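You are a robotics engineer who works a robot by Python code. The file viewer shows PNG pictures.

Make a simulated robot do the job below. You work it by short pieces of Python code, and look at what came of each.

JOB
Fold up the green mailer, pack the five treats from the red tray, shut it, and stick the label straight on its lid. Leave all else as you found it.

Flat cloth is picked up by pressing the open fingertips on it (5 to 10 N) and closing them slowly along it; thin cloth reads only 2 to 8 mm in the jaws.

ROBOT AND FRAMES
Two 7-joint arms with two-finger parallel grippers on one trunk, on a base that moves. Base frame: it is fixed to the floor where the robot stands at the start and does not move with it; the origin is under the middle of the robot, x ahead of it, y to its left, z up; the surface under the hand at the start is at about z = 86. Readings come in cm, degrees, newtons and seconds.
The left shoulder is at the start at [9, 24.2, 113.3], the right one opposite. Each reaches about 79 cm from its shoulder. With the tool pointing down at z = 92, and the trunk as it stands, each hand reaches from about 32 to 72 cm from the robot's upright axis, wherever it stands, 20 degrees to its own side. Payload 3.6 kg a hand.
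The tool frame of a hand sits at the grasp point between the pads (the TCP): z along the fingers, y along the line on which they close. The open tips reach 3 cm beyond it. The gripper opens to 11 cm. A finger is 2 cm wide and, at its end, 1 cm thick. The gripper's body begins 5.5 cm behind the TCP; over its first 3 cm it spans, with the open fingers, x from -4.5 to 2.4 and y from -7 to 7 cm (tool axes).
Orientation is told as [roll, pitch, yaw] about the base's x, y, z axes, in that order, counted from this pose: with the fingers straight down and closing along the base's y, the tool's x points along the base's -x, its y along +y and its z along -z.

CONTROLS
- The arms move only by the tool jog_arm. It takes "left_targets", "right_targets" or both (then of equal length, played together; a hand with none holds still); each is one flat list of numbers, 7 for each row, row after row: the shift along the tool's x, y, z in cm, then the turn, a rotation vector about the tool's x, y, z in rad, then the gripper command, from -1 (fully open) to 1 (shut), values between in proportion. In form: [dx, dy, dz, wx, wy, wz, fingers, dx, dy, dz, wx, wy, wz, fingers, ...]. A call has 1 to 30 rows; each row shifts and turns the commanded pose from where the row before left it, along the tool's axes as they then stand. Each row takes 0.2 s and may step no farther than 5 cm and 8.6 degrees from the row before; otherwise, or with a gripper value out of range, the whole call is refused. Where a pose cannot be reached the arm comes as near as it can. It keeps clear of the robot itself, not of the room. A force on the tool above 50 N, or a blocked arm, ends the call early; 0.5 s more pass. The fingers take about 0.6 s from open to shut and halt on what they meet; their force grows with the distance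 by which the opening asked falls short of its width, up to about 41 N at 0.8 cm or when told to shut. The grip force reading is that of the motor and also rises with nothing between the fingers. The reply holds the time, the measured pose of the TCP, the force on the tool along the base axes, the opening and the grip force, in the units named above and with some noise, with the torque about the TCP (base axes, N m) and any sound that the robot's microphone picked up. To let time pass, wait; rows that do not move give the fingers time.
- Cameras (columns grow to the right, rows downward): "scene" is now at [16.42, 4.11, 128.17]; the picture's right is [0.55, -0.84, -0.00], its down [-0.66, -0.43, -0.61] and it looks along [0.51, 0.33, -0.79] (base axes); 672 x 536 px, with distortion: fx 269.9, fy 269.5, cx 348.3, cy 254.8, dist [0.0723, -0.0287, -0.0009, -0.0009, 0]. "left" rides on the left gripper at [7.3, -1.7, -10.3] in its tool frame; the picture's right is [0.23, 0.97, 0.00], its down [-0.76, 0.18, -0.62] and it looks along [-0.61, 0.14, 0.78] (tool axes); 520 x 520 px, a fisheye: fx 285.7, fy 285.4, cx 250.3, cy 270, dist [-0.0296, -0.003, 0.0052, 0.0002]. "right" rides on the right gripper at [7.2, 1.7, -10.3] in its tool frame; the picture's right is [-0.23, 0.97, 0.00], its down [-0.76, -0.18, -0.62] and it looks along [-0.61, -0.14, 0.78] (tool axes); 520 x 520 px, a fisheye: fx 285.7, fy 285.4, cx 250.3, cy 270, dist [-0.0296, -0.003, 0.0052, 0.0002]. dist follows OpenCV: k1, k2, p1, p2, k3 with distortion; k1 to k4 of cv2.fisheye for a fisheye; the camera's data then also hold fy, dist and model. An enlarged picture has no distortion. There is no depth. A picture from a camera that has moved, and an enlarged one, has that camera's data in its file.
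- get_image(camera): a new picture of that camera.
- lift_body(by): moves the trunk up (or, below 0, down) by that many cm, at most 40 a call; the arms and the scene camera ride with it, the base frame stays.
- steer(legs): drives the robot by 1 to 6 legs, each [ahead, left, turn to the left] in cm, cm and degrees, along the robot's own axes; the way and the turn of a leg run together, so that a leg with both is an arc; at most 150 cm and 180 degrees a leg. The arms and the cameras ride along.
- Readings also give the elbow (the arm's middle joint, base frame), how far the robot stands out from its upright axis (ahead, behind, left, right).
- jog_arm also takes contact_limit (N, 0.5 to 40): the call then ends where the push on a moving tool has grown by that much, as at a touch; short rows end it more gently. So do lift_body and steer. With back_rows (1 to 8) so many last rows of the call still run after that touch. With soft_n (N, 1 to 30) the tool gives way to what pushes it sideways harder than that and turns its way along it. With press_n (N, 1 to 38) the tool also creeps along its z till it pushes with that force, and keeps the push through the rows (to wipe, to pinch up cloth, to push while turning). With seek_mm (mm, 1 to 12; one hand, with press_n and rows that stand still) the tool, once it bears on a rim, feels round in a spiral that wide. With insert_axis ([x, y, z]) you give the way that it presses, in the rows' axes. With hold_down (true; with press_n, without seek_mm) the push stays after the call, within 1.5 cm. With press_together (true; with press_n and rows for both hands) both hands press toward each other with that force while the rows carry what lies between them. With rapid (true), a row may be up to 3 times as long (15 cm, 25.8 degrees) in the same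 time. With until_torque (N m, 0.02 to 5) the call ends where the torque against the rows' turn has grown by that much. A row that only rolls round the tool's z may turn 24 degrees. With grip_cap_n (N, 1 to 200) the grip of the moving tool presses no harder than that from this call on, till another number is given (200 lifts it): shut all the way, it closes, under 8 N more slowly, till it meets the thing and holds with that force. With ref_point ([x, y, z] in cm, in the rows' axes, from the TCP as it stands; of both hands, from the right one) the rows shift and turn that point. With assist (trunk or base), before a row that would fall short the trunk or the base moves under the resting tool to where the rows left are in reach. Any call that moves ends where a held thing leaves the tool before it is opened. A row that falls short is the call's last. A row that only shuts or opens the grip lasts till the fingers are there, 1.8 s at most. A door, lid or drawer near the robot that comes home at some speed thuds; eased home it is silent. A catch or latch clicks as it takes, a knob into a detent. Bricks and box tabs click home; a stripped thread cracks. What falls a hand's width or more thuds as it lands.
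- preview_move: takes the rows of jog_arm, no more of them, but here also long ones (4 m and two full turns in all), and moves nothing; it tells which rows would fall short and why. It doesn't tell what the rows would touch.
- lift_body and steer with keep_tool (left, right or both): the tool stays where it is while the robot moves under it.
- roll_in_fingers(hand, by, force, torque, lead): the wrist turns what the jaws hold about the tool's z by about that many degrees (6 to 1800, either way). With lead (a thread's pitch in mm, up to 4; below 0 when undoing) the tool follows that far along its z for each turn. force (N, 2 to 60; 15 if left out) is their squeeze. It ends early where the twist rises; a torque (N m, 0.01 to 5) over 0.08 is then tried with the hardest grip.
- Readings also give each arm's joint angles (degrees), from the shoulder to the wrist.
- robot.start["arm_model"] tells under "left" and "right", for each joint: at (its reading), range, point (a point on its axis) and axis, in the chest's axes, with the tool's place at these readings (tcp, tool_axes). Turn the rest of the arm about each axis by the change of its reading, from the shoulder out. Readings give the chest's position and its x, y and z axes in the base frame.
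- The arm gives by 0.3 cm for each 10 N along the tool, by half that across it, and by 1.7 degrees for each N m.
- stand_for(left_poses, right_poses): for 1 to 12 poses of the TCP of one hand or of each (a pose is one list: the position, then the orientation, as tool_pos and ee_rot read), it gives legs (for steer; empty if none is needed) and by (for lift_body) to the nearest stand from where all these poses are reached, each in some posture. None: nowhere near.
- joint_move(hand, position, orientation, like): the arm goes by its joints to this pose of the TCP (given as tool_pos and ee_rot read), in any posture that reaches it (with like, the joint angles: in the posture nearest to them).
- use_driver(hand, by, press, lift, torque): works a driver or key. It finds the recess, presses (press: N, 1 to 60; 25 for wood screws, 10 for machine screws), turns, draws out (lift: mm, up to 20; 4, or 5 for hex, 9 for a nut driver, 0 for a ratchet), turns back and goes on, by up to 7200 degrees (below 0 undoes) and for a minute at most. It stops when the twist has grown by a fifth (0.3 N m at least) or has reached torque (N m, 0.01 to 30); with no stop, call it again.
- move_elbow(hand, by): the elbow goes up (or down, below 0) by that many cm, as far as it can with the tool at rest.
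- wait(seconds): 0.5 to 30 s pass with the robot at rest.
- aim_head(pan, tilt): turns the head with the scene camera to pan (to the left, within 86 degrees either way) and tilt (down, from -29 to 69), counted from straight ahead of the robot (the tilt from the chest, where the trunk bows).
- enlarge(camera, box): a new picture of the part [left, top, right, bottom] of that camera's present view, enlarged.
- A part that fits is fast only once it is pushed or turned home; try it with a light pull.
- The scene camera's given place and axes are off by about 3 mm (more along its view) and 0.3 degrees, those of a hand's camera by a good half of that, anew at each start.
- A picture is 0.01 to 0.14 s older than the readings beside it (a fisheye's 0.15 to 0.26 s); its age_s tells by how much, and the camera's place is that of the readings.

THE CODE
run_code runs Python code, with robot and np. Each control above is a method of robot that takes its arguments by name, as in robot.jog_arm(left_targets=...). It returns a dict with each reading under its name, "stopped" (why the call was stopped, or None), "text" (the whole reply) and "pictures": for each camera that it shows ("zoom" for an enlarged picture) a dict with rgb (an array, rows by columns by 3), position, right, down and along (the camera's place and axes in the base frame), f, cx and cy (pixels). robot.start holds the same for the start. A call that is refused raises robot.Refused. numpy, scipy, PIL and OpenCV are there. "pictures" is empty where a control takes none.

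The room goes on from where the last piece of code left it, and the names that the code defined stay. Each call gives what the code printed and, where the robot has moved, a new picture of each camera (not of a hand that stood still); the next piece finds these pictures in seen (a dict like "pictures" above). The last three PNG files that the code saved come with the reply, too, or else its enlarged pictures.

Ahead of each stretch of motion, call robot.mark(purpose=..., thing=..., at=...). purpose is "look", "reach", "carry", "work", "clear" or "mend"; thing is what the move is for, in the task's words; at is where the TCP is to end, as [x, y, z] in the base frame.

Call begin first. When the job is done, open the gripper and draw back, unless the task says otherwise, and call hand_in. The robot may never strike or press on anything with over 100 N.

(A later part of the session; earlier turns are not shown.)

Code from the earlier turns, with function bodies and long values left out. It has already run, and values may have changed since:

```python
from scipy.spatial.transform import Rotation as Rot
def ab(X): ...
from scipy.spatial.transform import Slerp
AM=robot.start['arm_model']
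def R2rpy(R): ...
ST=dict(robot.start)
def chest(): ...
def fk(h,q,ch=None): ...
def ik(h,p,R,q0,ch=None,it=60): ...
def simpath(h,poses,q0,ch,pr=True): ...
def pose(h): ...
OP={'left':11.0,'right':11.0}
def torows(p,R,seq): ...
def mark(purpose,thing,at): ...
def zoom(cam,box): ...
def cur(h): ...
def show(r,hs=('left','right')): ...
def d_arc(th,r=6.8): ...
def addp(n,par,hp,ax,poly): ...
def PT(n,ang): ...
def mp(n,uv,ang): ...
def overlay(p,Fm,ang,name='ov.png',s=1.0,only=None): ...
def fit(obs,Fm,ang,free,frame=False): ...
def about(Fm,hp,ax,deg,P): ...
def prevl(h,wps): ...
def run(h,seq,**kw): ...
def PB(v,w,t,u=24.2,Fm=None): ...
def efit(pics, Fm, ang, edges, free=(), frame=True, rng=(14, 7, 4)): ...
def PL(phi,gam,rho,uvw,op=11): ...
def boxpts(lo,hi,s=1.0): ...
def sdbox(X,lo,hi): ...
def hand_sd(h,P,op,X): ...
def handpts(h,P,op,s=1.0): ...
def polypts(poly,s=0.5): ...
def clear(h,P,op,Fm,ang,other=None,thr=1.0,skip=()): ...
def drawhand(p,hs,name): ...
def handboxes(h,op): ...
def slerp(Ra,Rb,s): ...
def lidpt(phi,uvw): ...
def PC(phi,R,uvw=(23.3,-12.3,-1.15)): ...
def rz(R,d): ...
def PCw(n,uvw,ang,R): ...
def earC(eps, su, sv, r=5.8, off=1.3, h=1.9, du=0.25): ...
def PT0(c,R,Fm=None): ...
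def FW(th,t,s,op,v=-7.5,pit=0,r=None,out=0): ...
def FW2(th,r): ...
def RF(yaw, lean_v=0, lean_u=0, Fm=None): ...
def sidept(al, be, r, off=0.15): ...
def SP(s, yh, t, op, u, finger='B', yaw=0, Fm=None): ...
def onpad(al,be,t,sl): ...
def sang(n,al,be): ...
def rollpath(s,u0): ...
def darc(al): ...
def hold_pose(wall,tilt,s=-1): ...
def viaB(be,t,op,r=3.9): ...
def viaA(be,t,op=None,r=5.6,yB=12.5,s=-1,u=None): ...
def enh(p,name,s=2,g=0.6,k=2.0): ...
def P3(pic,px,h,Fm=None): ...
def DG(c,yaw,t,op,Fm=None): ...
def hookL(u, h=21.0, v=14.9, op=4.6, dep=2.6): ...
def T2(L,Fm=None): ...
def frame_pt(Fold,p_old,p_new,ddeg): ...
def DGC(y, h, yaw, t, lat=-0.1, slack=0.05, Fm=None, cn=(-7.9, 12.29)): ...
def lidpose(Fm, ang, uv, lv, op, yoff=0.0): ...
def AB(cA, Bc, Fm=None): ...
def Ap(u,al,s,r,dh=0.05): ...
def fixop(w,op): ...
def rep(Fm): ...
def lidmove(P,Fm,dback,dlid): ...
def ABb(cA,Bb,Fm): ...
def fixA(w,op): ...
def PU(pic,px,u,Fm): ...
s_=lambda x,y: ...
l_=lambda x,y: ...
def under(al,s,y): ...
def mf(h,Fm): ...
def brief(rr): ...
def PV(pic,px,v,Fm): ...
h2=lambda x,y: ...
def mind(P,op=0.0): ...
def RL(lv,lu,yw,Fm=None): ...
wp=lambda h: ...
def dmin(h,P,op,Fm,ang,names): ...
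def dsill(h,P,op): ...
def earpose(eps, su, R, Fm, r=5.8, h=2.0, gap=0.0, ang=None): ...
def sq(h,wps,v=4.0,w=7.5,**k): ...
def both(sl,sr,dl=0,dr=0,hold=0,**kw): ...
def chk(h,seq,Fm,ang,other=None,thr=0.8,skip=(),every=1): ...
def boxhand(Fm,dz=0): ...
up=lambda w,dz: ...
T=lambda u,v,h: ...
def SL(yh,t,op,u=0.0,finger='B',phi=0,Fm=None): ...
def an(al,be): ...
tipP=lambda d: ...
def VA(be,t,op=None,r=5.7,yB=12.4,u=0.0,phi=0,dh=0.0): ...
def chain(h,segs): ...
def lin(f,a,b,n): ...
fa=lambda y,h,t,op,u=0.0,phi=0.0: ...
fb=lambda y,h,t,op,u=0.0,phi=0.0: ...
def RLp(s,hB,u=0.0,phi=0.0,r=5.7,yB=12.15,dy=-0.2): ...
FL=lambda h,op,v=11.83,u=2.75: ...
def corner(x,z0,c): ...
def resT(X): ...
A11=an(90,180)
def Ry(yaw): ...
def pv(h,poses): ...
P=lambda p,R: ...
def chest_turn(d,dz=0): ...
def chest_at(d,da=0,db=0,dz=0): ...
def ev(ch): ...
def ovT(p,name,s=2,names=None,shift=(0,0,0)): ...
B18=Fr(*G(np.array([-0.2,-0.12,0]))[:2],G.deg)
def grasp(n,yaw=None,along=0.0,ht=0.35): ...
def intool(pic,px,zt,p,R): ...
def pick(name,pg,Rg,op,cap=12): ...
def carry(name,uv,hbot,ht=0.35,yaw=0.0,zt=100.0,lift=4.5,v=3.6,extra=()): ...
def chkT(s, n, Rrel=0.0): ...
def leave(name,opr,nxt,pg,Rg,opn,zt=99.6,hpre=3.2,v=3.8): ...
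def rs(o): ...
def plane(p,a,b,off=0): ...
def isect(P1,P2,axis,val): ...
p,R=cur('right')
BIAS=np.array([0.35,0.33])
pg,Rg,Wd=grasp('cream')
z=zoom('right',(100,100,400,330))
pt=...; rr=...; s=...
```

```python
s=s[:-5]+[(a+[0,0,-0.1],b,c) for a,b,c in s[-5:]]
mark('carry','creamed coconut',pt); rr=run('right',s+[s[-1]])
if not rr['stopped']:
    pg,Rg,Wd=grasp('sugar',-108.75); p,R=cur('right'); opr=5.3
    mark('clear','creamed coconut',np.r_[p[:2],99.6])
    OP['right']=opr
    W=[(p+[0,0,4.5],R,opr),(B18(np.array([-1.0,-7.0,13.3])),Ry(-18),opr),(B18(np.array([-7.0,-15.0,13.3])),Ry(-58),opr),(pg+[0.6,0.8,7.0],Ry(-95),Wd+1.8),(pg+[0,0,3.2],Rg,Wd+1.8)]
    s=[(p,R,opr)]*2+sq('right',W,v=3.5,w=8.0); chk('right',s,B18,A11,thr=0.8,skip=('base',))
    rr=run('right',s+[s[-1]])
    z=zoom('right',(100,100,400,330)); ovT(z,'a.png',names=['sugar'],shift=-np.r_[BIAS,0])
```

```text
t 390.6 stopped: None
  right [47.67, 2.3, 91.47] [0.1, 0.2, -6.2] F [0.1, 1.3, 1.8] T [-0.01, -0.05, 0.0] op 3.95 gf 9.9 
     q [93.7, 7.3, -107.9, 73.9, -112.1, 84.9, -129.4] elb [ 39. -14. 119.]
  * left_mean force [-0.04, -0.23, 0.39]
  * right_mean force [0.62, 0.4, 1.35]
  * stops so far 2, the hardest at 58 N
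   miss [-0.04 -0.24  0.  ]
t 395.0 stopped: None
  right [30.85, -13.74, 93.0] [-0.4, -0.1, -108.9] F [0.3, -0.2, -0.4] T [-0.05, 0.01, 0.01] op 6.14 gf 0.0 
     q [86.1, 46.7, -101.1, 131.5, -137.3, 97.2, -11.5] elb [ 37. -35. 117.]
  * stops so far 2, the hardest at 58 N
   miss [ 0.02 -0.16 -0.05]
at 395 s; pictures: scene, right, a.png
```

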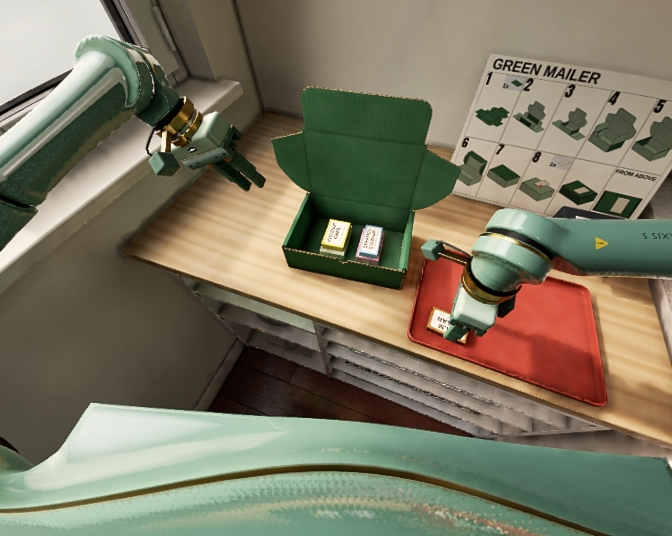

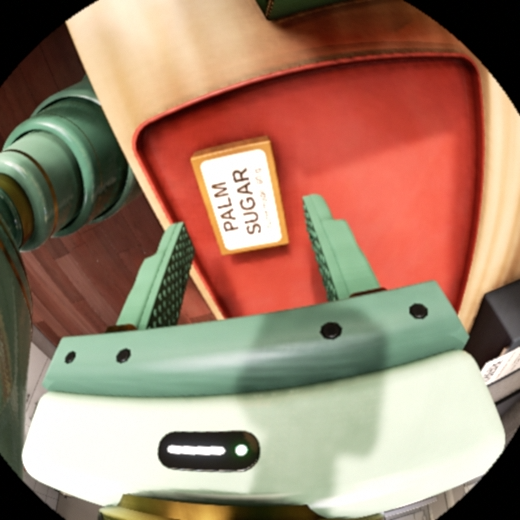

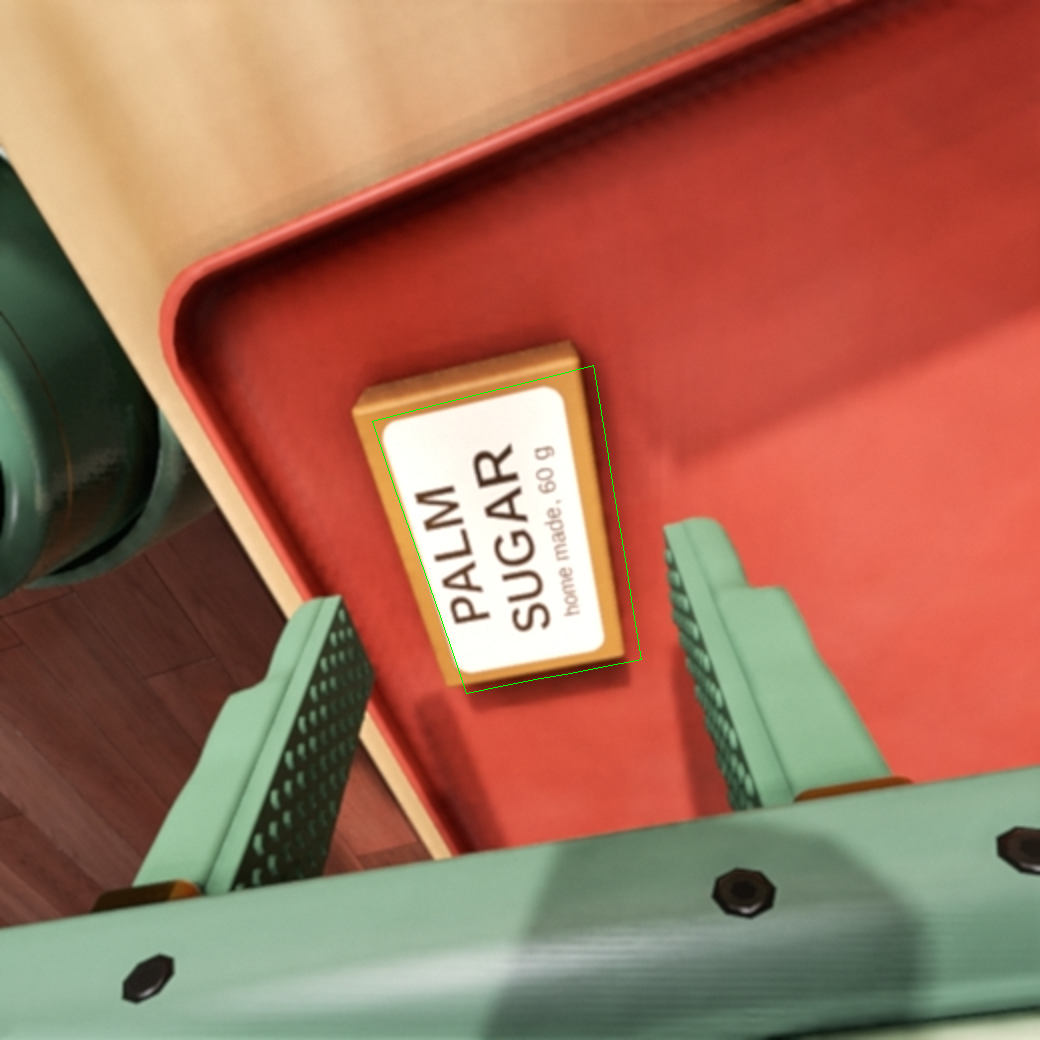

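```python
pg2=pg+Rg@np.array([0.3,-0.1,0])+[0,0,0.08]
rr=pick('palm sugar',pg2,Rg,5.7)
zp=ST['right_tool_pos'][2]
if 4.1<ST['right_opening']<4.9 and not rr['stopped']:
    p,R=cur('right'); Rt=Ry(B18.deg); pt=B18(np.array([1.0,4.0,0])); pt[2]=zp-0.07+1.85+1.9
    W=[(p+[0.3,0.2,5.0],Ry(-100),0.0),(B18(np.array([-8.5,-17.0,14.0])),Ry(-66),0.0),(B18(np.array([-2.5,-6.0,14.0])),Ry(-24),0.0),(np.r_[pt[:2],pt[2]+4.2]+B18.R@np.array([-0.1,-0.6,0]),Rt,0.0),(pt+[0,0,2.2],Rt,0.0)]
    s=sq('right',W,v=3.3,w=8.0)+[(pt+[0,0,dz],Rt,0.0) for dz in (1.2,0.5,0.2,0.1,0.1)]; chkT(s,'sugar')
    mark('carry','palm sugar',pt); rr=run('right',s)
```

```text
t 397.3 stopped: None
  right [30.75, -13.35, 90.12] [-0.1, -0.1, -109.0] F [0.4, -0.1, -0.5] T [0.03, -0.01, 0.02] op 4.53 gf 11.4 
     q [82.3, 45.2, -103.0, 128.8, -140.9, 94.4, -10.2] elb [ 36. -34. 116.]
  * left_mean force [0.13, -0.19, 0.14]
  * right_mean force [-0.19, 0.38, 0.08]
  * stops so far 2, the hardest at 58 N
   miss [-0.09 -0.09  0.19]
packet clearance 2.5 22
  right 0 [-14.1 -21.5   5.1] ['tray -0.1']
t 401.8 stopped: None
  right [48.58, 10.3, 93.79] [0.0, -0.1, -6.5] F [0.3, 0.2, -0.5] T [0.01, 0.02, 0.0] op 4.53 gf 11.2 
     q [94.0, -8.7, -107.3, 54.3, -108.4, 89.1, -135.2] elb [ 36.  -6. 120.]
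  * stops so far 2, the hardest at 58 N
   miss [ 0.02 -0.19 -0.11]
at 402 s; pictures: scene, right
```

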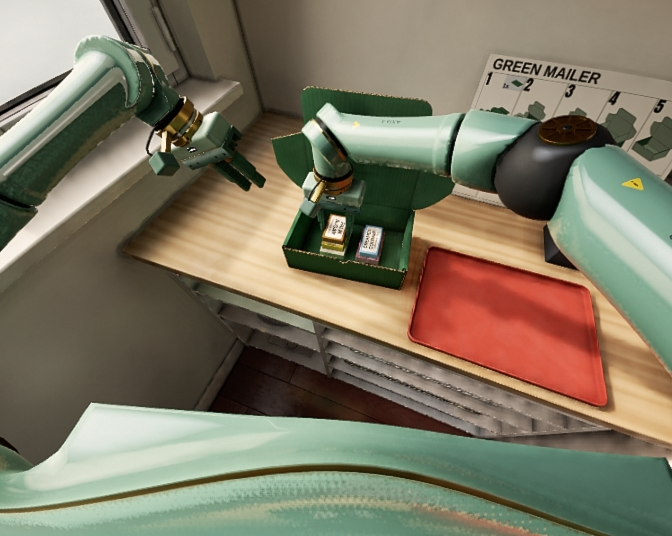

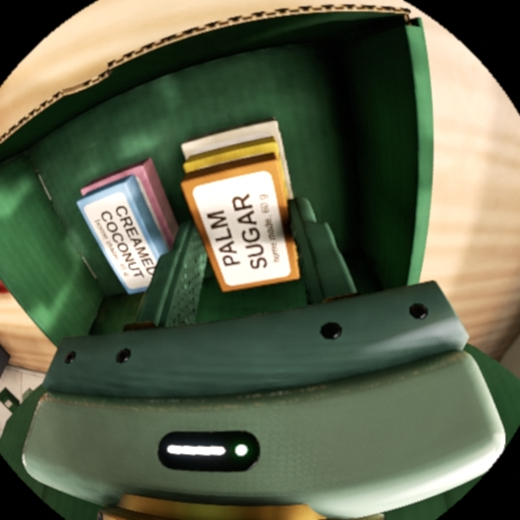

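```python
def lidax(lam,O=(7.85,0,8.0)):
    l=np.radians(lam); return np.array(O),np.array([-np.sin(l),0,np.cos(l)]),np.array([-np.cos(l),0,-np.sin(l)])
def flappose(s,psi,lam,beta,d,w,cam=1,back=0.0,Fm=None,hv=11.2):
    Fm=Fm or B18; O,ed,en=lidax(lam); p_=np.radians(psi); b=np.radians(beta); ev=np.array([0,1.,0])
    ew=s*np.cos(p_)*ev+np.sin(p_)*en; z=-(np.cos(b)*ed+np.sin(b)*ew); x=cam*(np.cos(b)*ew-np.sin(b)*ed); y=np.cross(z,x)
    return Fm(O+d*ed+s*hv*ev+w*ew-back*z),Fm.R@np.c_[x,y,z]
def angL(psi,lam,tau=0): a=dict(A11); a.update(back=90.3,lid=lam,flapL=psi,flapR=psi,tuck=tau); return a
qR=ST['right_joint angles']; qL=ST['left_joint angles']
up_=(B18(np.array([-3,-8,15.])),Ry(-6))
for cam in (1,-1):
    print('right cam',cam)
    F=lambda psi,lam,back=0:flappose(-1,psi,lam,60,10.2,6.0,cam,back)
    simpath('right',[up_,F(0,0,5),F(0,0),F(33,0),F(66,0),F(99,0),F(99,15),F(99,30)],qR,chest())
for beta in (25,45):
    print('left',beta)
    F=lambda psi,lam,back=0:flappose(1,psi,lam,beta,12.4,5.0,1,back)
    simpath('left',[F(0,0,5),F(0,0),F(33,0),F(66,0),F(99,0),F(99,15),F(99,30)],qL,chest())
```

```text
right cam 1
right err 0.0 max 0.0 [ 106.   18. -106.   95. -109.   91. -123.] elbow [ 40. -20. 126.] wrist [ 42.   9. 120.]
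right err 0.0 max 14.9 [ 119.   46. -138.   85. -160.  -55.  -88.] elbow [ 36. -35. 129.] wrist [ 57. -20. 116.]
right err 0.0 max 0.0 [ 114.   41. -135.   84. -160.  -49.  -92.] elbow [ 37. -33. 128.] wrist [ 56. -16. 114.]
right err 0.0 max 0.0 [ 113.   52. -128.  116. -163.   14. -109.] elbow [ 35. -38. 127.] wrist [ 44. -14. 114.]
right err 10.1 max 10.1 [ 136.   36. -145.  129. -163.   61.  -85.] elbow [ 34. -31. 137.] wrist [ 38.  -9. 119.]
right err 0.0 max 2.6 [ 132.   -8. -142.  115. -148.   86.  -55.] elbow [ 33.  -8. 138.] wrist [ 31.   8. 114.]
right err 0.4 max 0.4 [ 126.  -18. -146.  117. -163.  108.  -48.] elbow [ 31.  -3. 134.] wrist [ 27.   7. 108.]
right err 4.9 max 4.9 [ 122.  -22. -146.  114. -163.  117.  -49.] elbow [ 31.  -1. 132.] wrist [ 25.   9. 106.]
right cam -1
right err 0.0 max 0.0 [ 106.   18. -106.   95. -109.   91. -123.] elbow [ 40. -20. 126.] wrist [ 42.   9. 120.]
right err 0.0 max 0.0 [ 79.  53. -74.  85. -66.  68. -87.] elbow [ 34. -38. 117.] wrist [ 57. -20. 116.]
right err 0.0 max 0.0 [ 77.  48. -75.  84. -67.  62. -83.] elbow [ 35. -36. 115.] wrist [ 56. -16. 114.]
right err 0.0 max 0.0 [  84.   58.  -90.  116. -130.   29.   18.] elbow [ 33. -40. 118.] wrist [ 44. -14. 114.]
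right err 10.7 max 10.7 [ 123.   45. -130.  129. -163.   73.   75.] elbow [ 35. -35. 131.] wrist [ 37.  -9. 118.]
right err 0.0 max 2.6 [ 132.   -8. -142.  115. -148.   86.  125.] elbow [ 33.  -8. 138.] wrist [ 31.   8. 114.]
right err 0.4 max 0.4 [ 126.  -18. -146.  117. -163.  108.  132.] elbow [ 31.  -3. 134.] wrist [ 27.   7. 108.]
right err 4.9 max 4.9 [ 122.  -22. -146.  114. -163.  117.  131.] elbow [ 31.  -1. 132.] wrist [ 25.   9. 106.]
left 25
left err 0.0 max 0.0 [  84.   22.  -43.   53.  131. -138.  -18.] elbow [ 22.  43. 118.] wrist [ 49.  44. 128.]
left err 0.0 max 0.0 [  78.   20.  -41.   56.  123. -132.  -22.] elbow [ 22.  42. 115.] wrist [ 50.  42. 124.]
left err 0.0 max 0.0 [  70.   31.  -43.   85.  112. -117.   14.] elbow [ 17.  46. 112.] wrist [ 43.  39. 124.]
left err 0.0 max 0.0 [  70.   34.  -51.  100.   99. -113.   57.] elbow [ 17.  47. 112.] wrist [ 39.  33. 124.]
left err 0.0 max 0.0 [  78.   28.  -63.  102.   96. -123.  105.] elbow [ 20.  45. 114.] wrist [ 38.  25. 124.]
left err 0.0 max 0.0 [  69.   35.  -63.  120.   75. -117.  109.] elbow [ 16.  47. 111.] wrist [ 31.  25. 119.]
left err 0.0 max 0.0 [  58.   40.  -68.  130.   46. -108.  111.] elbow [ 12.  49. 107.] wrist [ 25.  24. 113.]
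left 45
left err 0.0 max 0.0 [  80.   23.  -35.   44.  139. -133.  -30.] elbow [ 21.  44. 116.] wrist [ 49.  51. 123.]
left err 0.0 max 0.0 [  74.   21.  -34.   50.  132. -126.  -32.] elbow [ 21.  43. 113.] wrist [ 49.  47. 120.]
left err 0.0 max 0.0 [ 57.  34. -31.  91. 108. -97.  -1.] elbow [ 14.  47. 107.] wrist [ 39.  43. 120.]
left err 0.0 max 0.0 [ 53.  36. -37. 113.  77. -94.  46.] elbow [ 12.  48. 106.] wrist [ 33.  34. 120.]
left err 0.0 max 0.0 [  57.   23.  -47.  115.   64. -126.   97.] elbow [ 17.  42. 105.] wrist [ 33.  24. 120.]
left err 0.0 max 0.0 [  48.   31.  -53.  127.   38. -110.   97.] elbow [ 12.  45. 102.] wrist [ 27.  23. 114.]
left err 0.0 max 0.0 [ 40.  37. -62. 130.   7. -95. 103.] elbow [  7.  46. 101.] wrist [ 23.  23. 107.]
at 402 s; pictures: none, as the robot has not moved
```

```python
ps=robot.get_image(camera='scene')['pictures']['scene']
pl=robot.get_image(camera='left')['pictures']['left']
pr=robot.get_image(camera='right')['pictures']['right']
enh(ps,'s.png',2); enh(pl,'l.png',2); enh(pr,'r.png',2)
print(A11)
```

```text
{'back': 91, 'lid': -1, 'flapR': 5, 'bearR': 90, 'front': 86.6, 'fearR': 90, 'outR': 90, 'briR': 85, 'innR': 95, 'flapL': 0, 'fearL': 90, 'bearL': 90, 'outL': 90, 'briL': 90.0, 'innL': 90.0}
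at 402 s; pictures: s.png, l.png, r.png
```

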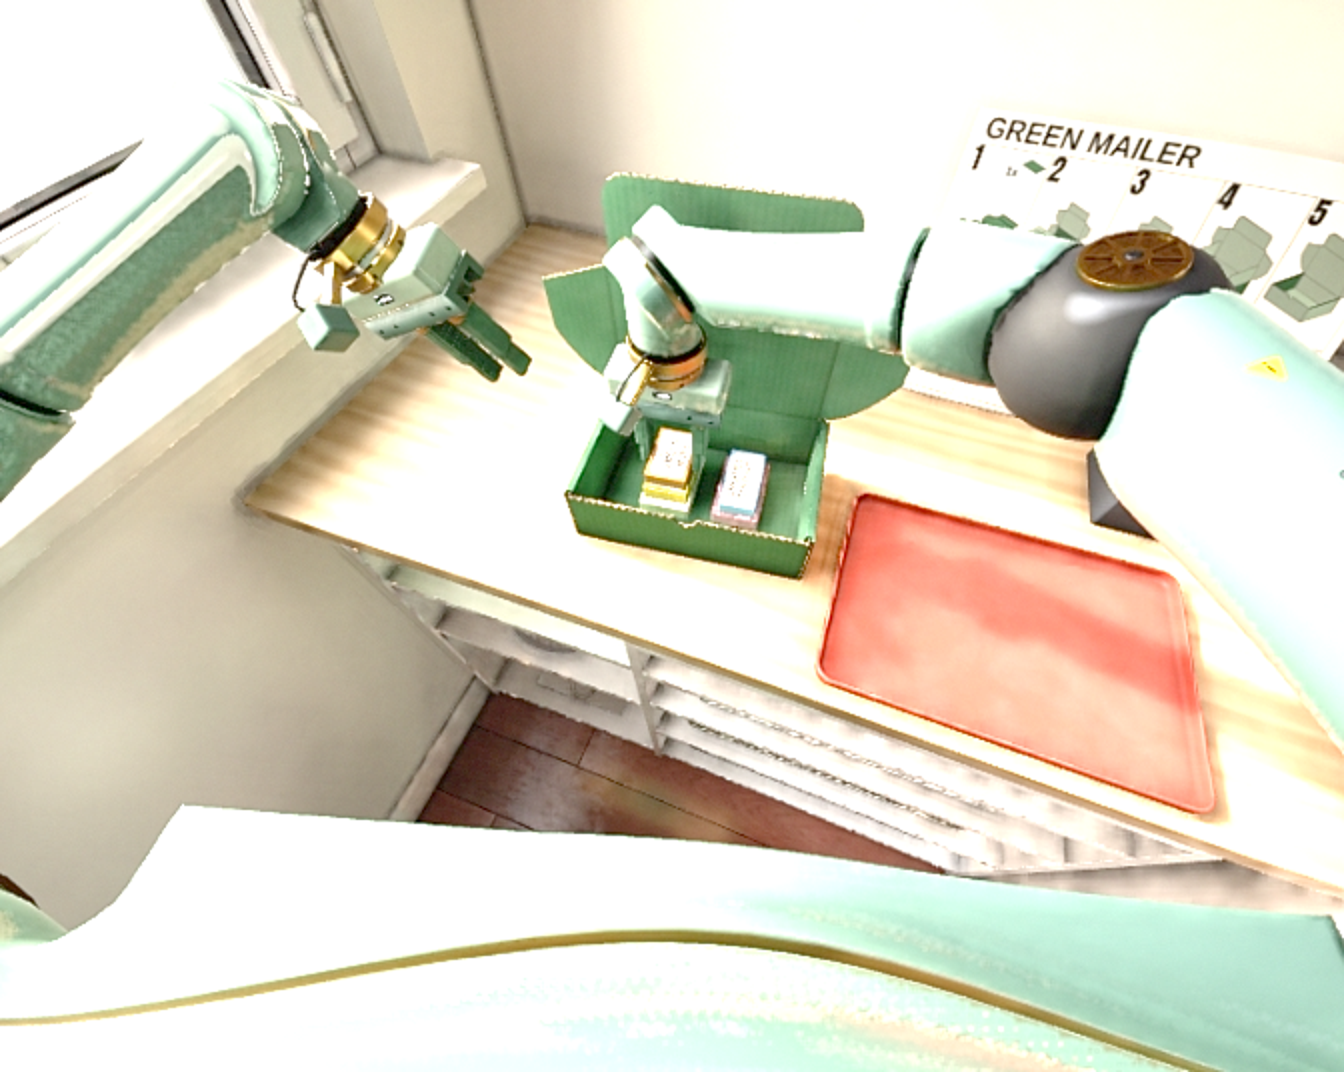

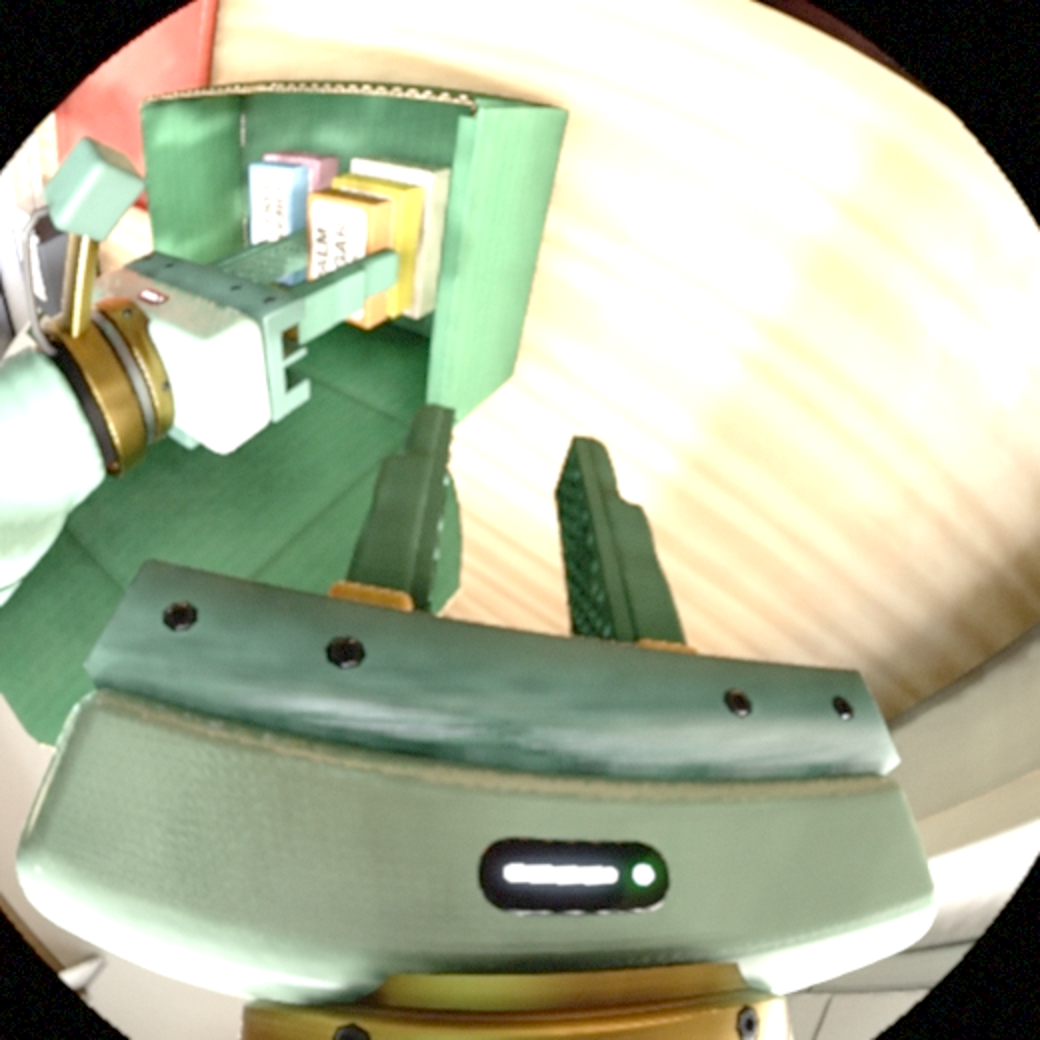

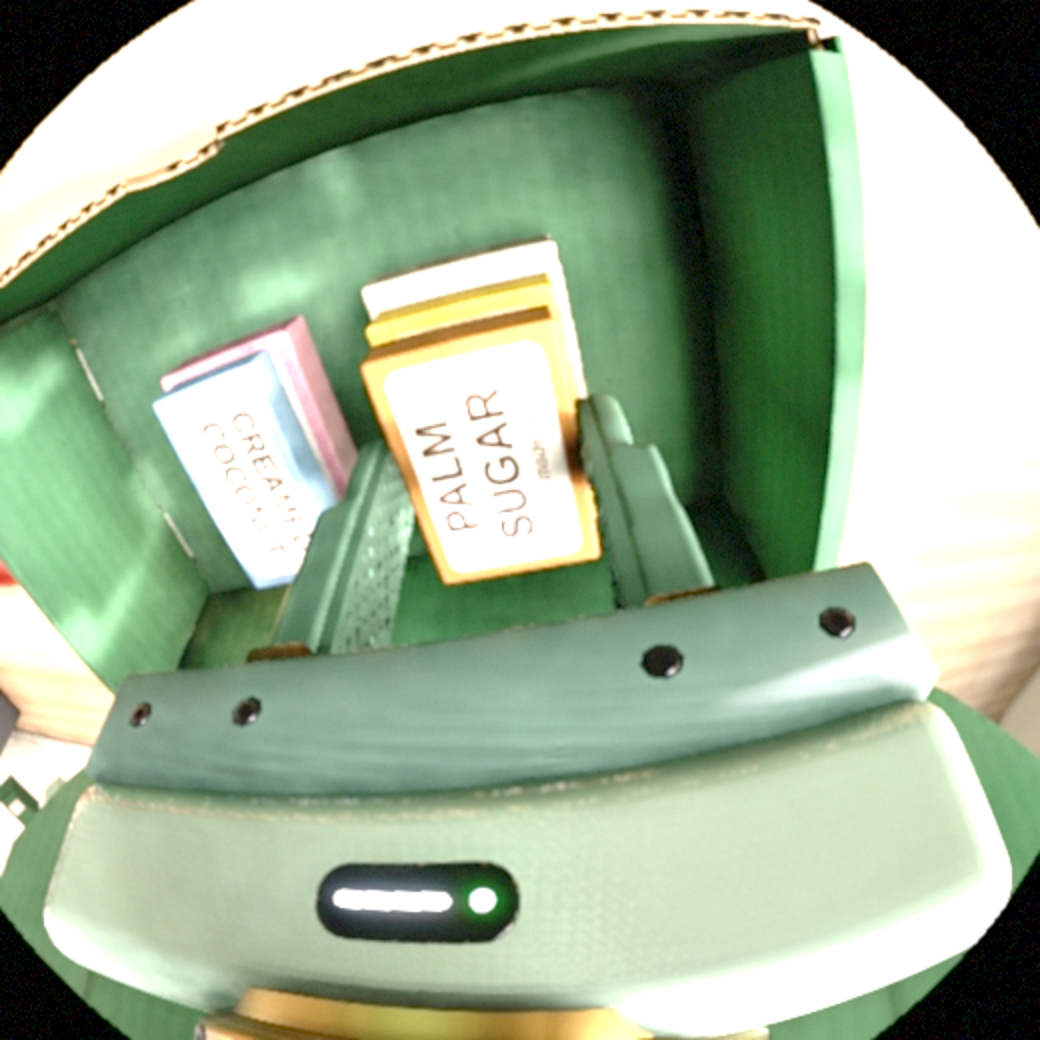

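```python
def evalpath(h,poses,q0,ch):
    q=np.array(q0,float); P,R,_,_=fk(h,q,ch); rg=np.array(AM[h]['range']); em=0; mm=999; el=[]; qs=[]
    for p1,R1 in poses:
        n=int(max(2,np.linalg.norm(p1-P)/3,np.degrees(Rot.from_matrix(R1@R.T).magnitude())/8))
        sl=Slerp([0,1],Rot.from_matrix([R,R1]))
        for s in np.linspace(0,1,n+1)[1:]:
            q,e,pts=ik(h,P+(p1-P)*s,sl(s).as_matrix(),q,ch,it=25); em=max(em,e); mm=min(mm,np.minimum(q-rg[:,0],rg[:,1]-q).min()); el.append(ab(pts[3]))
        P,R=p1,R1; qs.append(q)
    return em,mm,np.array(el),np.array(qs)
def flappath(s,beta,d,w,cam):
    return [flappose(s,0,0,beta,d,w,cam,back=7),flappose(s,0,0,beta,d,w,cam)]+[flappose(s,psi,lam,beta,d,w,cam) for psi,lam in[(25,0),(50,0),(75,0),(99,5),(97,20),(95,40)]]
up=(pose('right')[0]+[0,0,10],pose('right')[1])
for da in(0,-8,-15):
  ch=chest_at(0,da,0,0)
  for s,h in((1,'left'),(-1,'right')):
    for beta,d,w in[(15,12.8,3.5),(30,12.4,5),(45,10,6),(60,10.2,6)]:
      for cam in(1,-1):
        P=flappath(s,beta,d,w,cam)
        if h=='right': P=[up]+P
        q0=ik(h,*pose(h),ST[h+'_joint angles'],ch,it=200)[0]
        em,mm,el,qs=evalpath(h,P,q0,ch)
        print(da,h,beta,cam,'err %.1f margin %.0f'%(em,mm),'elb b %.0f..%.0f z %.0f..%.0f'%(el[:,1].min(),el[:,1].max(),el[:,2].min(),el[:,2].max()),np.round(qs[-1]))
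```

```text
0 left 15 1 err 0.0 margin 13 elb b 41..52 z 108..121 [  58.   43.  -69.  131.   44. -101.  105.]
0 left 15 -1 err 13.9 margin 1 elb b 41..52 z 110..138 [ 64.  44. -76. 131. 163.  99.  48.]
0 left 30 1 err 0.0 margin 12 elb b 42..52 z 104..119 [ 46.  43. -70. 132.  13. -93. 106.]
0 left 30 -1 err 12.9 margin 1 elb b 45..52 z 113..137 [  88.   41. -116.  132.  141.  102.   80.]
0 left 45 1 err 0.0 margin 17 elb b 41..52 z 99..117 [ 29.  38. -62. 122. -23. -75. 105.]
0 left 45 -1 err 24.5 margin 1 elb b 25..54 z 107..146 [ 61.  42. -99. 122. 113.  97.  75.]
0 left 60 1 err 0.1 margin 9 elb b 34..52 z 93..120 [  9.  24. -41. 114. -63. -48. 104.]
0 left 60 -1 err 31.4 margin 1 elb b 27..52 z 99..121 [  44.  -12.   52.    3.  163. -113.   34.]
0 right 15 1 err 31.4 margin 1 elb b -39..-6 z 122..148 [ 124.    1. -135.  126. -163.   96.  -58.]
0 right 15 -1 err 0.0 margin 1 elb b -28..-6 z 122..135 [ 124.    1. -135.  126. -163.   97.  122.]
0 right 30 1 err 28.7 margin 1 elb b -41..-2 z 122..145 [ 127.  -20. -146.  124. -163.  104.  -40.]
0 right 30 -1 err 0.7 margin 1 elb b -34..-2 z 121..136 [ 127.  -20. -146.  124. -163.  104.  140.]
0 right 45 1 err 25.8 margin 1 elb b -41..-1 z 122..142 [ 121.  -22. -146.  116. -163.  114.  -48.]
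0 right 45 -1 err 5.0 margin 1 elb b -38..-1 z 117..135 [ 121.  -22. -146.  116. -163.  114.  132.]
0 right 60 1 err 19.4 margin 1 elb b -40..-1 z 110..141 [ 121.  -22. -146.  114. -163.  119.  -50.]
0 right 60 -1 err 9.1 margin 1 elb b -40..-1 z 110..141 [ 121.  -22. -146.  114. -163.  119.  130.]
-8 left 15 1 err 18.7 margin 1 elb b 22..47 z 114..128 [ 91. -19. -31.   3.  35. -83.  51.]
-8 left 15 -1 err 20.5 margin 1 elb b 28..48 z 114..129 [ 90.  -6. 135.   3. -90. -69. 171.]
-8 left 30 1 err 21.6 margin 1 elb b 19..47 z 114..132 [ 83. -22. -91.   3.  55. -65.  77.]
-8 left 30 -1 err 24.2 margin 1 elb b 27..48 z 114..132 [ 87. -10.   9.   3.  18. -60. 171.]
-8 left 45 1 err 19.0 margin 1 elb b 18..47 z 102..128 [  56.  -22. -146.    3.   19.  -86.  171.]
-8 left 45 -1 err 24.8 margin 1 elb b 24..47 z 104..129 [ 54. -18.  33.   3. -39.  72. 141.]
-8 left 60 1 err 18.3 margin 1 elb b 18..48 z 101..126 [  54.  -22. -146.    3.   18.  -98.  171.]
-8 left 60 -1 err 23.5 margin 1 elb b 24..47 z 101..127 [  51.  -17.   84.    3. -107.   96.  141.]
-8 right 15 1 err 38.9 margin 1 elb b -38..0 z 120..149 [ 129.   -1. -146.  114. -155.   73.  -52.]
-8 right 15 -1 err 0.3 margin 1 elb b -24..0 z 120..133 [ 120.    9. -136.  114. -163.   85.  113.]
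-8 right 30 1 err 39.4 margin 1 elb b -43..0 z 120..145 [ 123.   -8. -146.  112. -163.   93.  -52.]
-8 right 30 -1 err 2.2 margin 1 elb b -30..0 z 120..134 [ 123.   -8. -146.  112. -163.   93.  128.]
-8 right 45 1 err 34.4 margin 1 elb b -40..0 z 120..141 [ 117.  -14. -146.  103. -163.  104.  -57.]
-8 right 45 -1 err 6.3 margin 1 elb b -35..0 z 118..134 [ 117.  -14. -146.  103. -163.  105.  123.]
-8 right 60 1 err 22.9 margin 1 elb b -41..0 z 116..137 [ 117.  -19. -146.  101. -163.  114.  -58.]
-8 right 60 -1 err 9.9 margin 1 elb b -37..0 z 115..137 [ 117.  -19. -146.  101. -163.  114.  122.]
-15 left 15 1 err 28.1 margin 1 elb b 23..39 z 114..135 [ 89. -17. -37.   3.  34. -66.  45.]
-15 left 15 -1 err 31.9 margin 1 elb b 23..40 z 113..136 [114. -22. 146.  74. -42. -57. 104.]
-15 left 30 1 err 23.5 margin 1 elb b 19..39 z 106..136 [ 78. -22. -89.   3.  23. -49.  93.]
-15 left 30 -1 err 26.8 margin 1 elb b 28..39 z 111..135 [ 81. -13. 111.   3. -92. -17. 171.]
-15 left 45 1 err 24.0 margin 1 elb b 18..40 z 104..130 [  63.  -22. -146.    3.   19.  -68.  162.]
-15 left 45 -1 err 43.0 margin 1 elb b 24..42 z 104..137 [ 60. -19.  98.   3. -97.  63. 142.]
-15 left 60 1 err 24.1 margin 1 elb b 19..45 z 103..128 [  60.  -22. -146.    3.   15.  -82.  171.]
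-15 left 60 -1 err 35.8 margin 1 elb b 17..45 z 94..129 [ 20. -18.  -2.  83.  -6.   3. 171.]
-15 right 15 1 err 45.7 margin 1 elb b -38..-1 z 115..148 [ 122.    7. -143.  100. -154.   67.  -64.]
-15 right 15 -1 err 23.0 margin 1 elb b -16..-1 z 115..134 [  90.  -22. -146.    3.  -98.   78.   36.]
-15 right 30 1 err 43.5 margin 1 elb b -42..-1 z 115..144 [ 119.   -1. -146.   99. -163.   82.  -59.]
-15 right 30 -1 err 18.7 margin 1 elb b -22..-1 z 115..136 [ 119.   -1. -146.   99. -163.   82.  121.]
-15 right 45 1 err 37.7 margin 1 elb b -40..-0 z 110..140 [  71.  -22.  -94.    3. -163.   62.  -91.]
-15 right 45 -1 err 18.7 margin 1 elb b -28..-1 z 115..134 [ 112.   -7. -146.   89. -163.   92.  117.]
-15 right 60 1 err 31.8 margin 1 elb b -40..0 z 108..135 [  67.  -22.  -94.    3. -163.   67.  -76.]
-15 right 60 -1 err 18.7 margin 1 elb b -32..-1 z 115..133 [  94.    0. -146.   85.   49. -127.   14.]
at 402 s; pictures: none, as the robot has not moved
```

```python
GL=dict(beta=47,d=10.3,w=6.0,cam=1); GR=dict(beta=27,d=12.4,w=4.8,cam=-1)
def fL(psi,lam,back=0,**k): return flappose(1,psi,lam,back=back,**{**GL,**k})
def fR(psi,lam,back=0,**k): return flappose(-1,psi,lam,back=back,**{**GR,**k})
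for psi,lam in[(0,0),(30,0),(60,0),(99,5),(99,20),(97,35),(95,42),(94,46)]:
    a=angL(psi,lam)
    print(psi,lam,'L',clear('left',fL(psi,lam),0.3,B18,a,other=('right',fR(psi,lam),0.3),thr=2,skip=('flapL',)),'R',clear('right',fR(psi,lam),0.3,B18,a,thr=2,skip=('flapR',)))
for tau in(60,80,90,100,105,112): print(tau,dmin('left',fL(95,42),0.3,B18,angL(90,42,tau),['tuck']))
st=[(0,0),(25,0),(50,0),(75,0),(99,5),(99,20),(95,42)]
pv('left',[fL(0,0,6.5)]+[fL(*s) for s in st])
p,R=cur('right')
pv('right',[(p+[0,0,8],R),(B18(np.array([-1,-14,22.])),slerp(R,fR(0,0)[1],0.5)),fR(0,0,6)]+[fR(*s) for s in st])
print(R2rpy(fR(0,0)[1]),R2rpy(fL(0,0)[1]))
```

```text
0 0 L [] R []
30 0 L [] R []
60 0 L [] R []
99 5 L [] R []
99 20 L [] R []
97 35 L [] R []
95 42 L ['body/front 1.6', 'body/fearL 1.8', 'body/outL 1.7', 'body/briL 2.0', 'body/innL 2.0'] R []
94 46 L ['sA/front 1.6', 'sB/front 1.7', 'body/front 0.7', 'sA/fearL 1.9', 'body/fearL 0.9', 'fA/outL 1.8', 'sA/outL 1.5', 'body/outL 1.2', 'fA/briL 1.8', 'sA/briL 1.5', 'sB/briL 2.0', 'body/briL 1.5', 'fA/innL 1.8', 'sA/innL 1.6', 'sB/innL 2.0', 'body/innL 1.5', 'table 0.6'] R []
60 {'tuck': 1.4}
80 {'tuck': 0.8}
90 {'tuck': 0.8}
100 {'tuck': 0.8}
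105 {'tuck': 0.5}
112 {'tuck': 0.2}
left hand would fall short: row 6, 7 (row 6: the arm would meet the other arm; short by 1.7 cm and 15.0 degrees; another posture of the arm reaches the last pose; with assist the robot looks for a place from which the rows are in reach)
every row is in reach
[  0.    27.   -96.12] [  0.   -47.   -96.12]
at 402 s; pictures: scene
```

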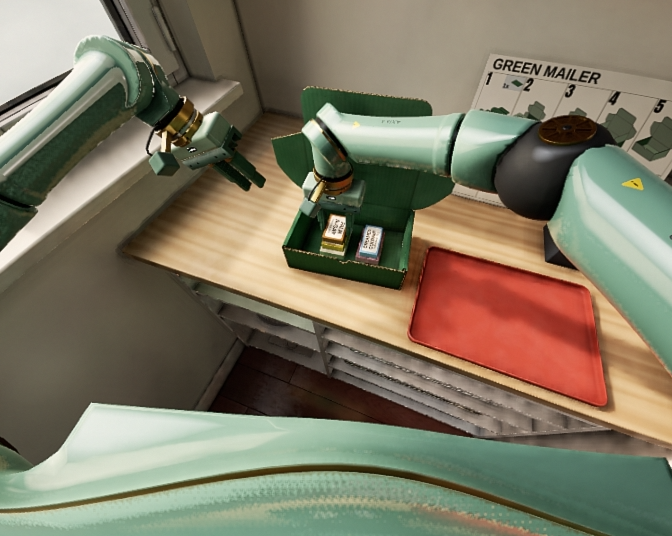

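```python
GL=dict(beta=47,d=10.0,w=6.0,cam=1)
def pv2(PL,PR):
    a=torows(*cur('left'),[(w[0],w[1],OP['left']) for w in PL]); b=torows(*cur('right'),[(w[0],w[1],OP['right']) for w in PR])
    print(robot.preview_move(left_targets=a,right_targets=b)['text'])
st=[(0,0),(25,0),(50,0),(75,0),(99,5),(99,20),(95,40)]
p,R=cur('right'); print(OP,B18.inv(p),B18.inv(cur('left')[0]))
Rr=fR(0,0)[1]
wR=[(p+[0,0,3.5],R,5.9),(B18(np.array([0.3,3.2,13.5])),R,5.5),(B18(np.array([-0.8,-7,20.])),slerp(R,Rr,0.3),4.5),(B18(np.array([2.0,-18,25.5])),slerp(R,Rr,0.75),3.5),(*fR(0,0,6.0),3.0)]
pl_,Rl=cur('left'); Rl2=fL(0,0)[1]
wL=[(B18(np.array([2.5,23,21.5])),slerp(Rl,Rl2,0.55),3.0),(*fL(0,0,6.0),3.0)]
pv2([cur('left')]*3+wL+[fL(*s) for s in st],wR+[fR(*s) for s in st])
o=OP['right']; OP['right']=5.9; sR=sq('right',wR,v=3.5,w=8); OP['right']=o
sL=sq('left',wL,v=3,w=7)
print(len(sR),len(sL))
chk('right',sR,B18,A11,thr=1.8); chk('left',sL,B18,A11,thr=1.8); print([dsill('left',s[:2],3) for s in sL])
_=simpath('left',[w[:2] for w in wL]+[fL(*s) for s in st],ST['left_joint angles'],chest())
_=simpath('right',[w[:2] for w in wR]+[fR(*s) for s in st],ST['right_joint angles'],chest())
```

```text
{'left': 3.0, 'right': 0.0} [1.  4.  7.8] [-1.1  20.65 18.02]
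every row is in reach
16 15
  right 0 [1. 4. 9.] ['wrist/tuck 1.6']
  right 1 [ 1.   4.  11.4] ['wrist/tuck 1.6']
  right 7 [ -0.2 -10.8  22.1] ['body/tuck 1.0']
  right 8 [  0.2 -13.2  23.3] ['body/tuck 0.8']
  left 12 [ 6.7 22.1 22.1] ['fA/flapL 1.6']
  left 13 [ 7.5 21.8 22.1] ['fA/flapL 1.7']
  left 14 [ 7.8 21.6 22.1] ['fB/flapL 1.7']
[12.3, 11.8, 11.2, 10.9, 10.6, 10.6, 10.6, 10.5, 9.6, 8.8, 8.3, 7.9, 7.7, 7.6, 7.6]
left err 0.0 max 0.0 [  67.   41.  -37.   76.  134. -115.    7.] elbow [ 13.  50. 112.] wrist [ 40.  52. 122.]
left err 0.0 max 0.0 [  80.   23.  -33.   38.  138. -134.  -35.] elbow [ 21.  44. 116.] wrist [ 48.  53. 121.]
left err 0.0 max 0.0 [  72.   21.  -33.   46.  131. -125.  -37.] elbow [ 21.  43. 112.] wrist [ 49.  49. 117.]
left err 0.0 max 0.0 [  56.   33.  -29.   83.  114. -100.  -15.] elbow [ 14.  47. 107.] wrist [ 41.  46. 117.]
left err 0.0 max 0.0 [ 47.  37. -30. 106.  89. -86.  16.] elbow [ 10.  48. 105.] wrist [ 34.  40. 117.]
left err 0.0 max 0.0 [ 46.  33. -36. 118.  65. -97.  56.] elbow [ 11.  46. 103.] wrist [ 31.  32. 117.]
left err 0.0 max 0.0 [  43.   21.  -42.  121.   44. -117.   87.] elbow [ 12.  40. 100.] wrist [ 30.  23. 115.]
left err 0.0 max 0.0 [ 36.  30. -51. 127.  17. -97.  90.] elbow [ 7. 43. 99.] wrist [ 25.  23. 109.]
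left err 0.0 max 0.0 [ 28.  38. -62. 121. -27. -73. 105.] elbow [ 2. 45. 98.] wrist [22. 24. 99.]
right err 0.0 max 0.0 [  98.   -8. -106.   57. -107.   92. -136.] elbow [ 36.  -6. 122.] wrist [ 45.  21. 116.]
right err 0.0 max 0.0 [ 101.   -5. -105.   62. -107.   94. -134.] elbow [ 37.  -7. 124.] wrist [ 44.  20. 119.]
right err 0.0 max 0.0 [ 105.   20.  -98.   88. -104.   95. -107.] elbow [ 40. -21. 127.] wrist [ 46.   7. 125.]
right err 0.0 max 0.0 [105.  43. -89.  96. -98.  95. -81.] elbow [ 37. -33. 126.] wrist [ 51.  -7. 129.]
right err 0.0 max 0.0 [102.  41. -86.  84. -97.  91. -67.] elbow [ 38. -32. 125.] wrist [ 55.  -9. 129.]
right err 0.0 max 0.0 [ 96.  38. -87.  84. -99.  84. -63.] elbow [ 39. -30. 122.] wrist [ 55.  -7. 123.]
right err 0.0 max 0.0 [  96.   43.  -87.  100. -112.   77.  -21.] elbow [ 38. -33. 122.] wrist [ 49.  -6. 123.]
right err 0.0 max 0.0 [  98.   40.  -89.  109. -129.   83.   16.] elbow [ 38. -31. 123.] wrist [ 44.  -3. 123.]
right err 0.0 max 0.0 [ 100.   32.  -92.  110. -142.   96.   44.] elbow [ 39. -27. 124.] wrist [ 41.   2. 123.]
right err 0.0 max 0.0 [ 102.   22.  -96.  108. -154.  111.   68.] elbow [ 40. -22. 125.] wrist [ 38.   7. 122.]
right err 0.0 max 0.0 [ 112.   16. -115.  120. -163.  107.   94.] elbow [ 39. -19. 129.] wrist [ 31.   6. 117.]
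right err 0.2 max 0.2 [ 128.  -18. -146.  125. -163.  100.  140.] elbow [ 31.  -3. 135.] wrist [ 25.   5. 108.]
at 402 s; pictures: scene
```

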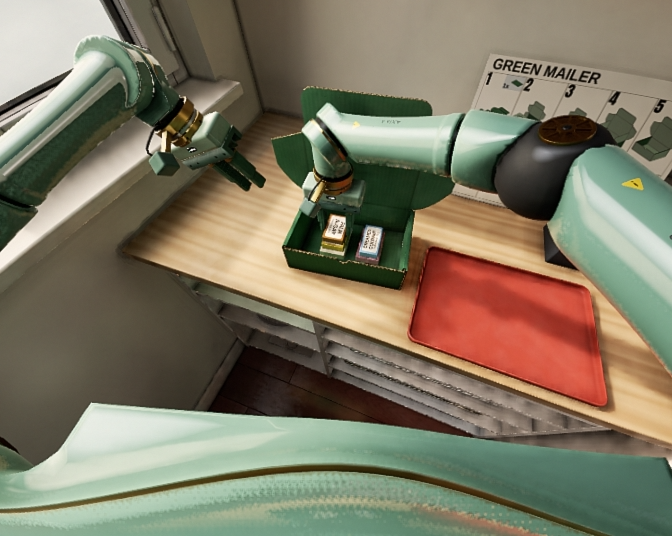

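```python
wR=[(p+[0,0,3.5],R,5.9),(B18(np.array([-0.6,2.8,13.5])),R,5.5),(B18(np.array([-2.5,-8,20.])),slerp(R,Rr,0.28),4.5),(B18(np.array([1.0,-19,25.5])),slerp(R,Rr,0.72),3.5),(*fR(0,0,6.0),3.0)]
o=OP['right']; OP['right']=5.9; sR=sq('right',wR,v=3.5,w=8); OP['right']=o
chk('right',sR,B18,A11,thr=1.8)
mark('clear','palm sugar',p+[0,0,6])
r=run('right',[(p,R,5.9)])
mark('reach','mailer lid side flaps',fR(0,0,6)[0])
r=both(sL,sR,dl=1); brief(r)
```

```text
right 0 [1.  4.  9.1] ['wrist/tuck 1.6']
  right 1 [ 1.   4.  11.5] ['wrist/tuck 1.6']
t 402.5 stopped: None
  right [48.6, 10.33, 93.77] [0.0, 0.0, -6.0] F [0.9, -0.6, 0.5] T [0.03, -0.02, 0.0] op 5.88 gf 0.0 
     q [94.0, -8.8, -107.3, 54.1, -108.3, 89.2, -135.8] elb [ 36.  -6. 120.]
  * left_mean force [-0.13, 0.1, 0.09]
  * right_mean force [0.25, -0.06, -0.27]
  * stops so far 2, the hardest at 58 N
   miss [ 0.04 -0.16 -0.13]
t 406.9 stopped: None
  left [57.26, 27.04, 108.28] [-0.2, -46.9, -95.8] F [0.1, 0.3, -0.4] T [-0.02, 0.0, 0.0] op 2.98 gf 0.1 
     q [79.9, 23.6, -34.0, 38.7, 138.8, -133.5, -34.9] elb [ 21.  44. 116.]
  right [52.89, -12.93, 111.63] [-0.1, 26.9, -96.3] F [-0.8, 0.0, 0.9] T [-0.01, 0.0, 0.01] op 3.14 gf 0.0 
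     q [101.4, 41.4, -85.5, 83.9, -97.5, 92.0, -66.9] elb [ 38. -32. 125.]
  * stops so far 2, the hardest at 58 N
   miss left [ 0.01 -0.21  0.09] 0.2 deg
   miss right [-0.06 -0.1  -0.22] 0.2 deg
clock: 406.9
left_tool_pos: [57.26, 27.04, 108.28]
left_force: [0.1, 0.3, -0.4]
left_wrist_torque: [-0.02, 0.0, 0.0]
left_opening: 2.98
left_grip_force: 0.1
right_tool_pos: [52.89, -12.93, 111.63]
right_ee_rot: [-0.1, 26.9, -96.3]
right_force: [-0.8, 0.0, 0.9]
right_wrist_torque: [-0.01, 0.0, 0.01]
right_opening: 3.14
right_grip_force: 0.0
stops so far: 2, the hardest at 58 N
at 407 s; pictures: scene, right, left
```

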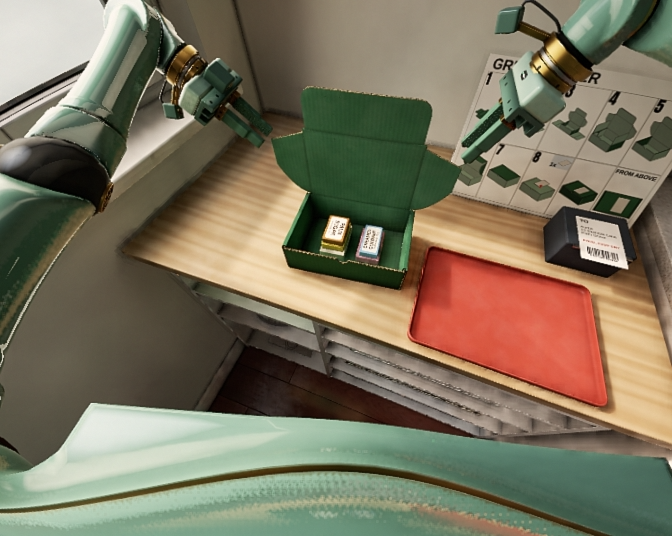

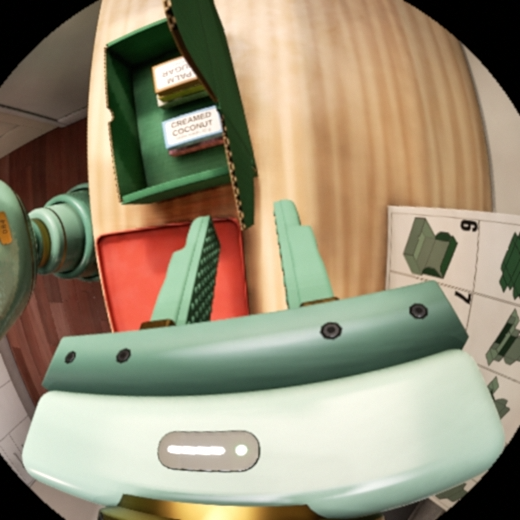

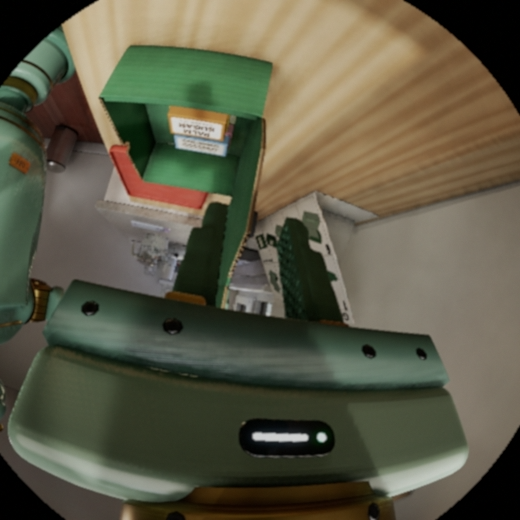

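```python
S0=seen['scene']; L0=seen['left']; R0p=seen['right']
zs=zoom('scene',(262,75,482,295)); zlab=zoom('scene',(535,185,655,305)); zsheet=zoom('scene',(490,130,660,250))
zl=zoom('left',(150,60,370,330)); zr=zoom('right',(130,0,330,260))
overlay(enh(zs,'t.png',1,0.8,1.5),B18,A11,'a.png',1.5); overlay(enh(zl,'t.png',1,0.7,2),B18,A11,'b.png',1.5); overlay(enh(zr,'t.png',1,0.7,1.5),B18,A11,'c.png',1.5)
print(zs['rgb'].shape,zl['rgb'].shape,zr['rgb'].shape)
```

```text
(538, 672, 3) (520, 520, 3) (520, 520, 3)
at 407 s; pictures: b.png, t.png, c.png
```

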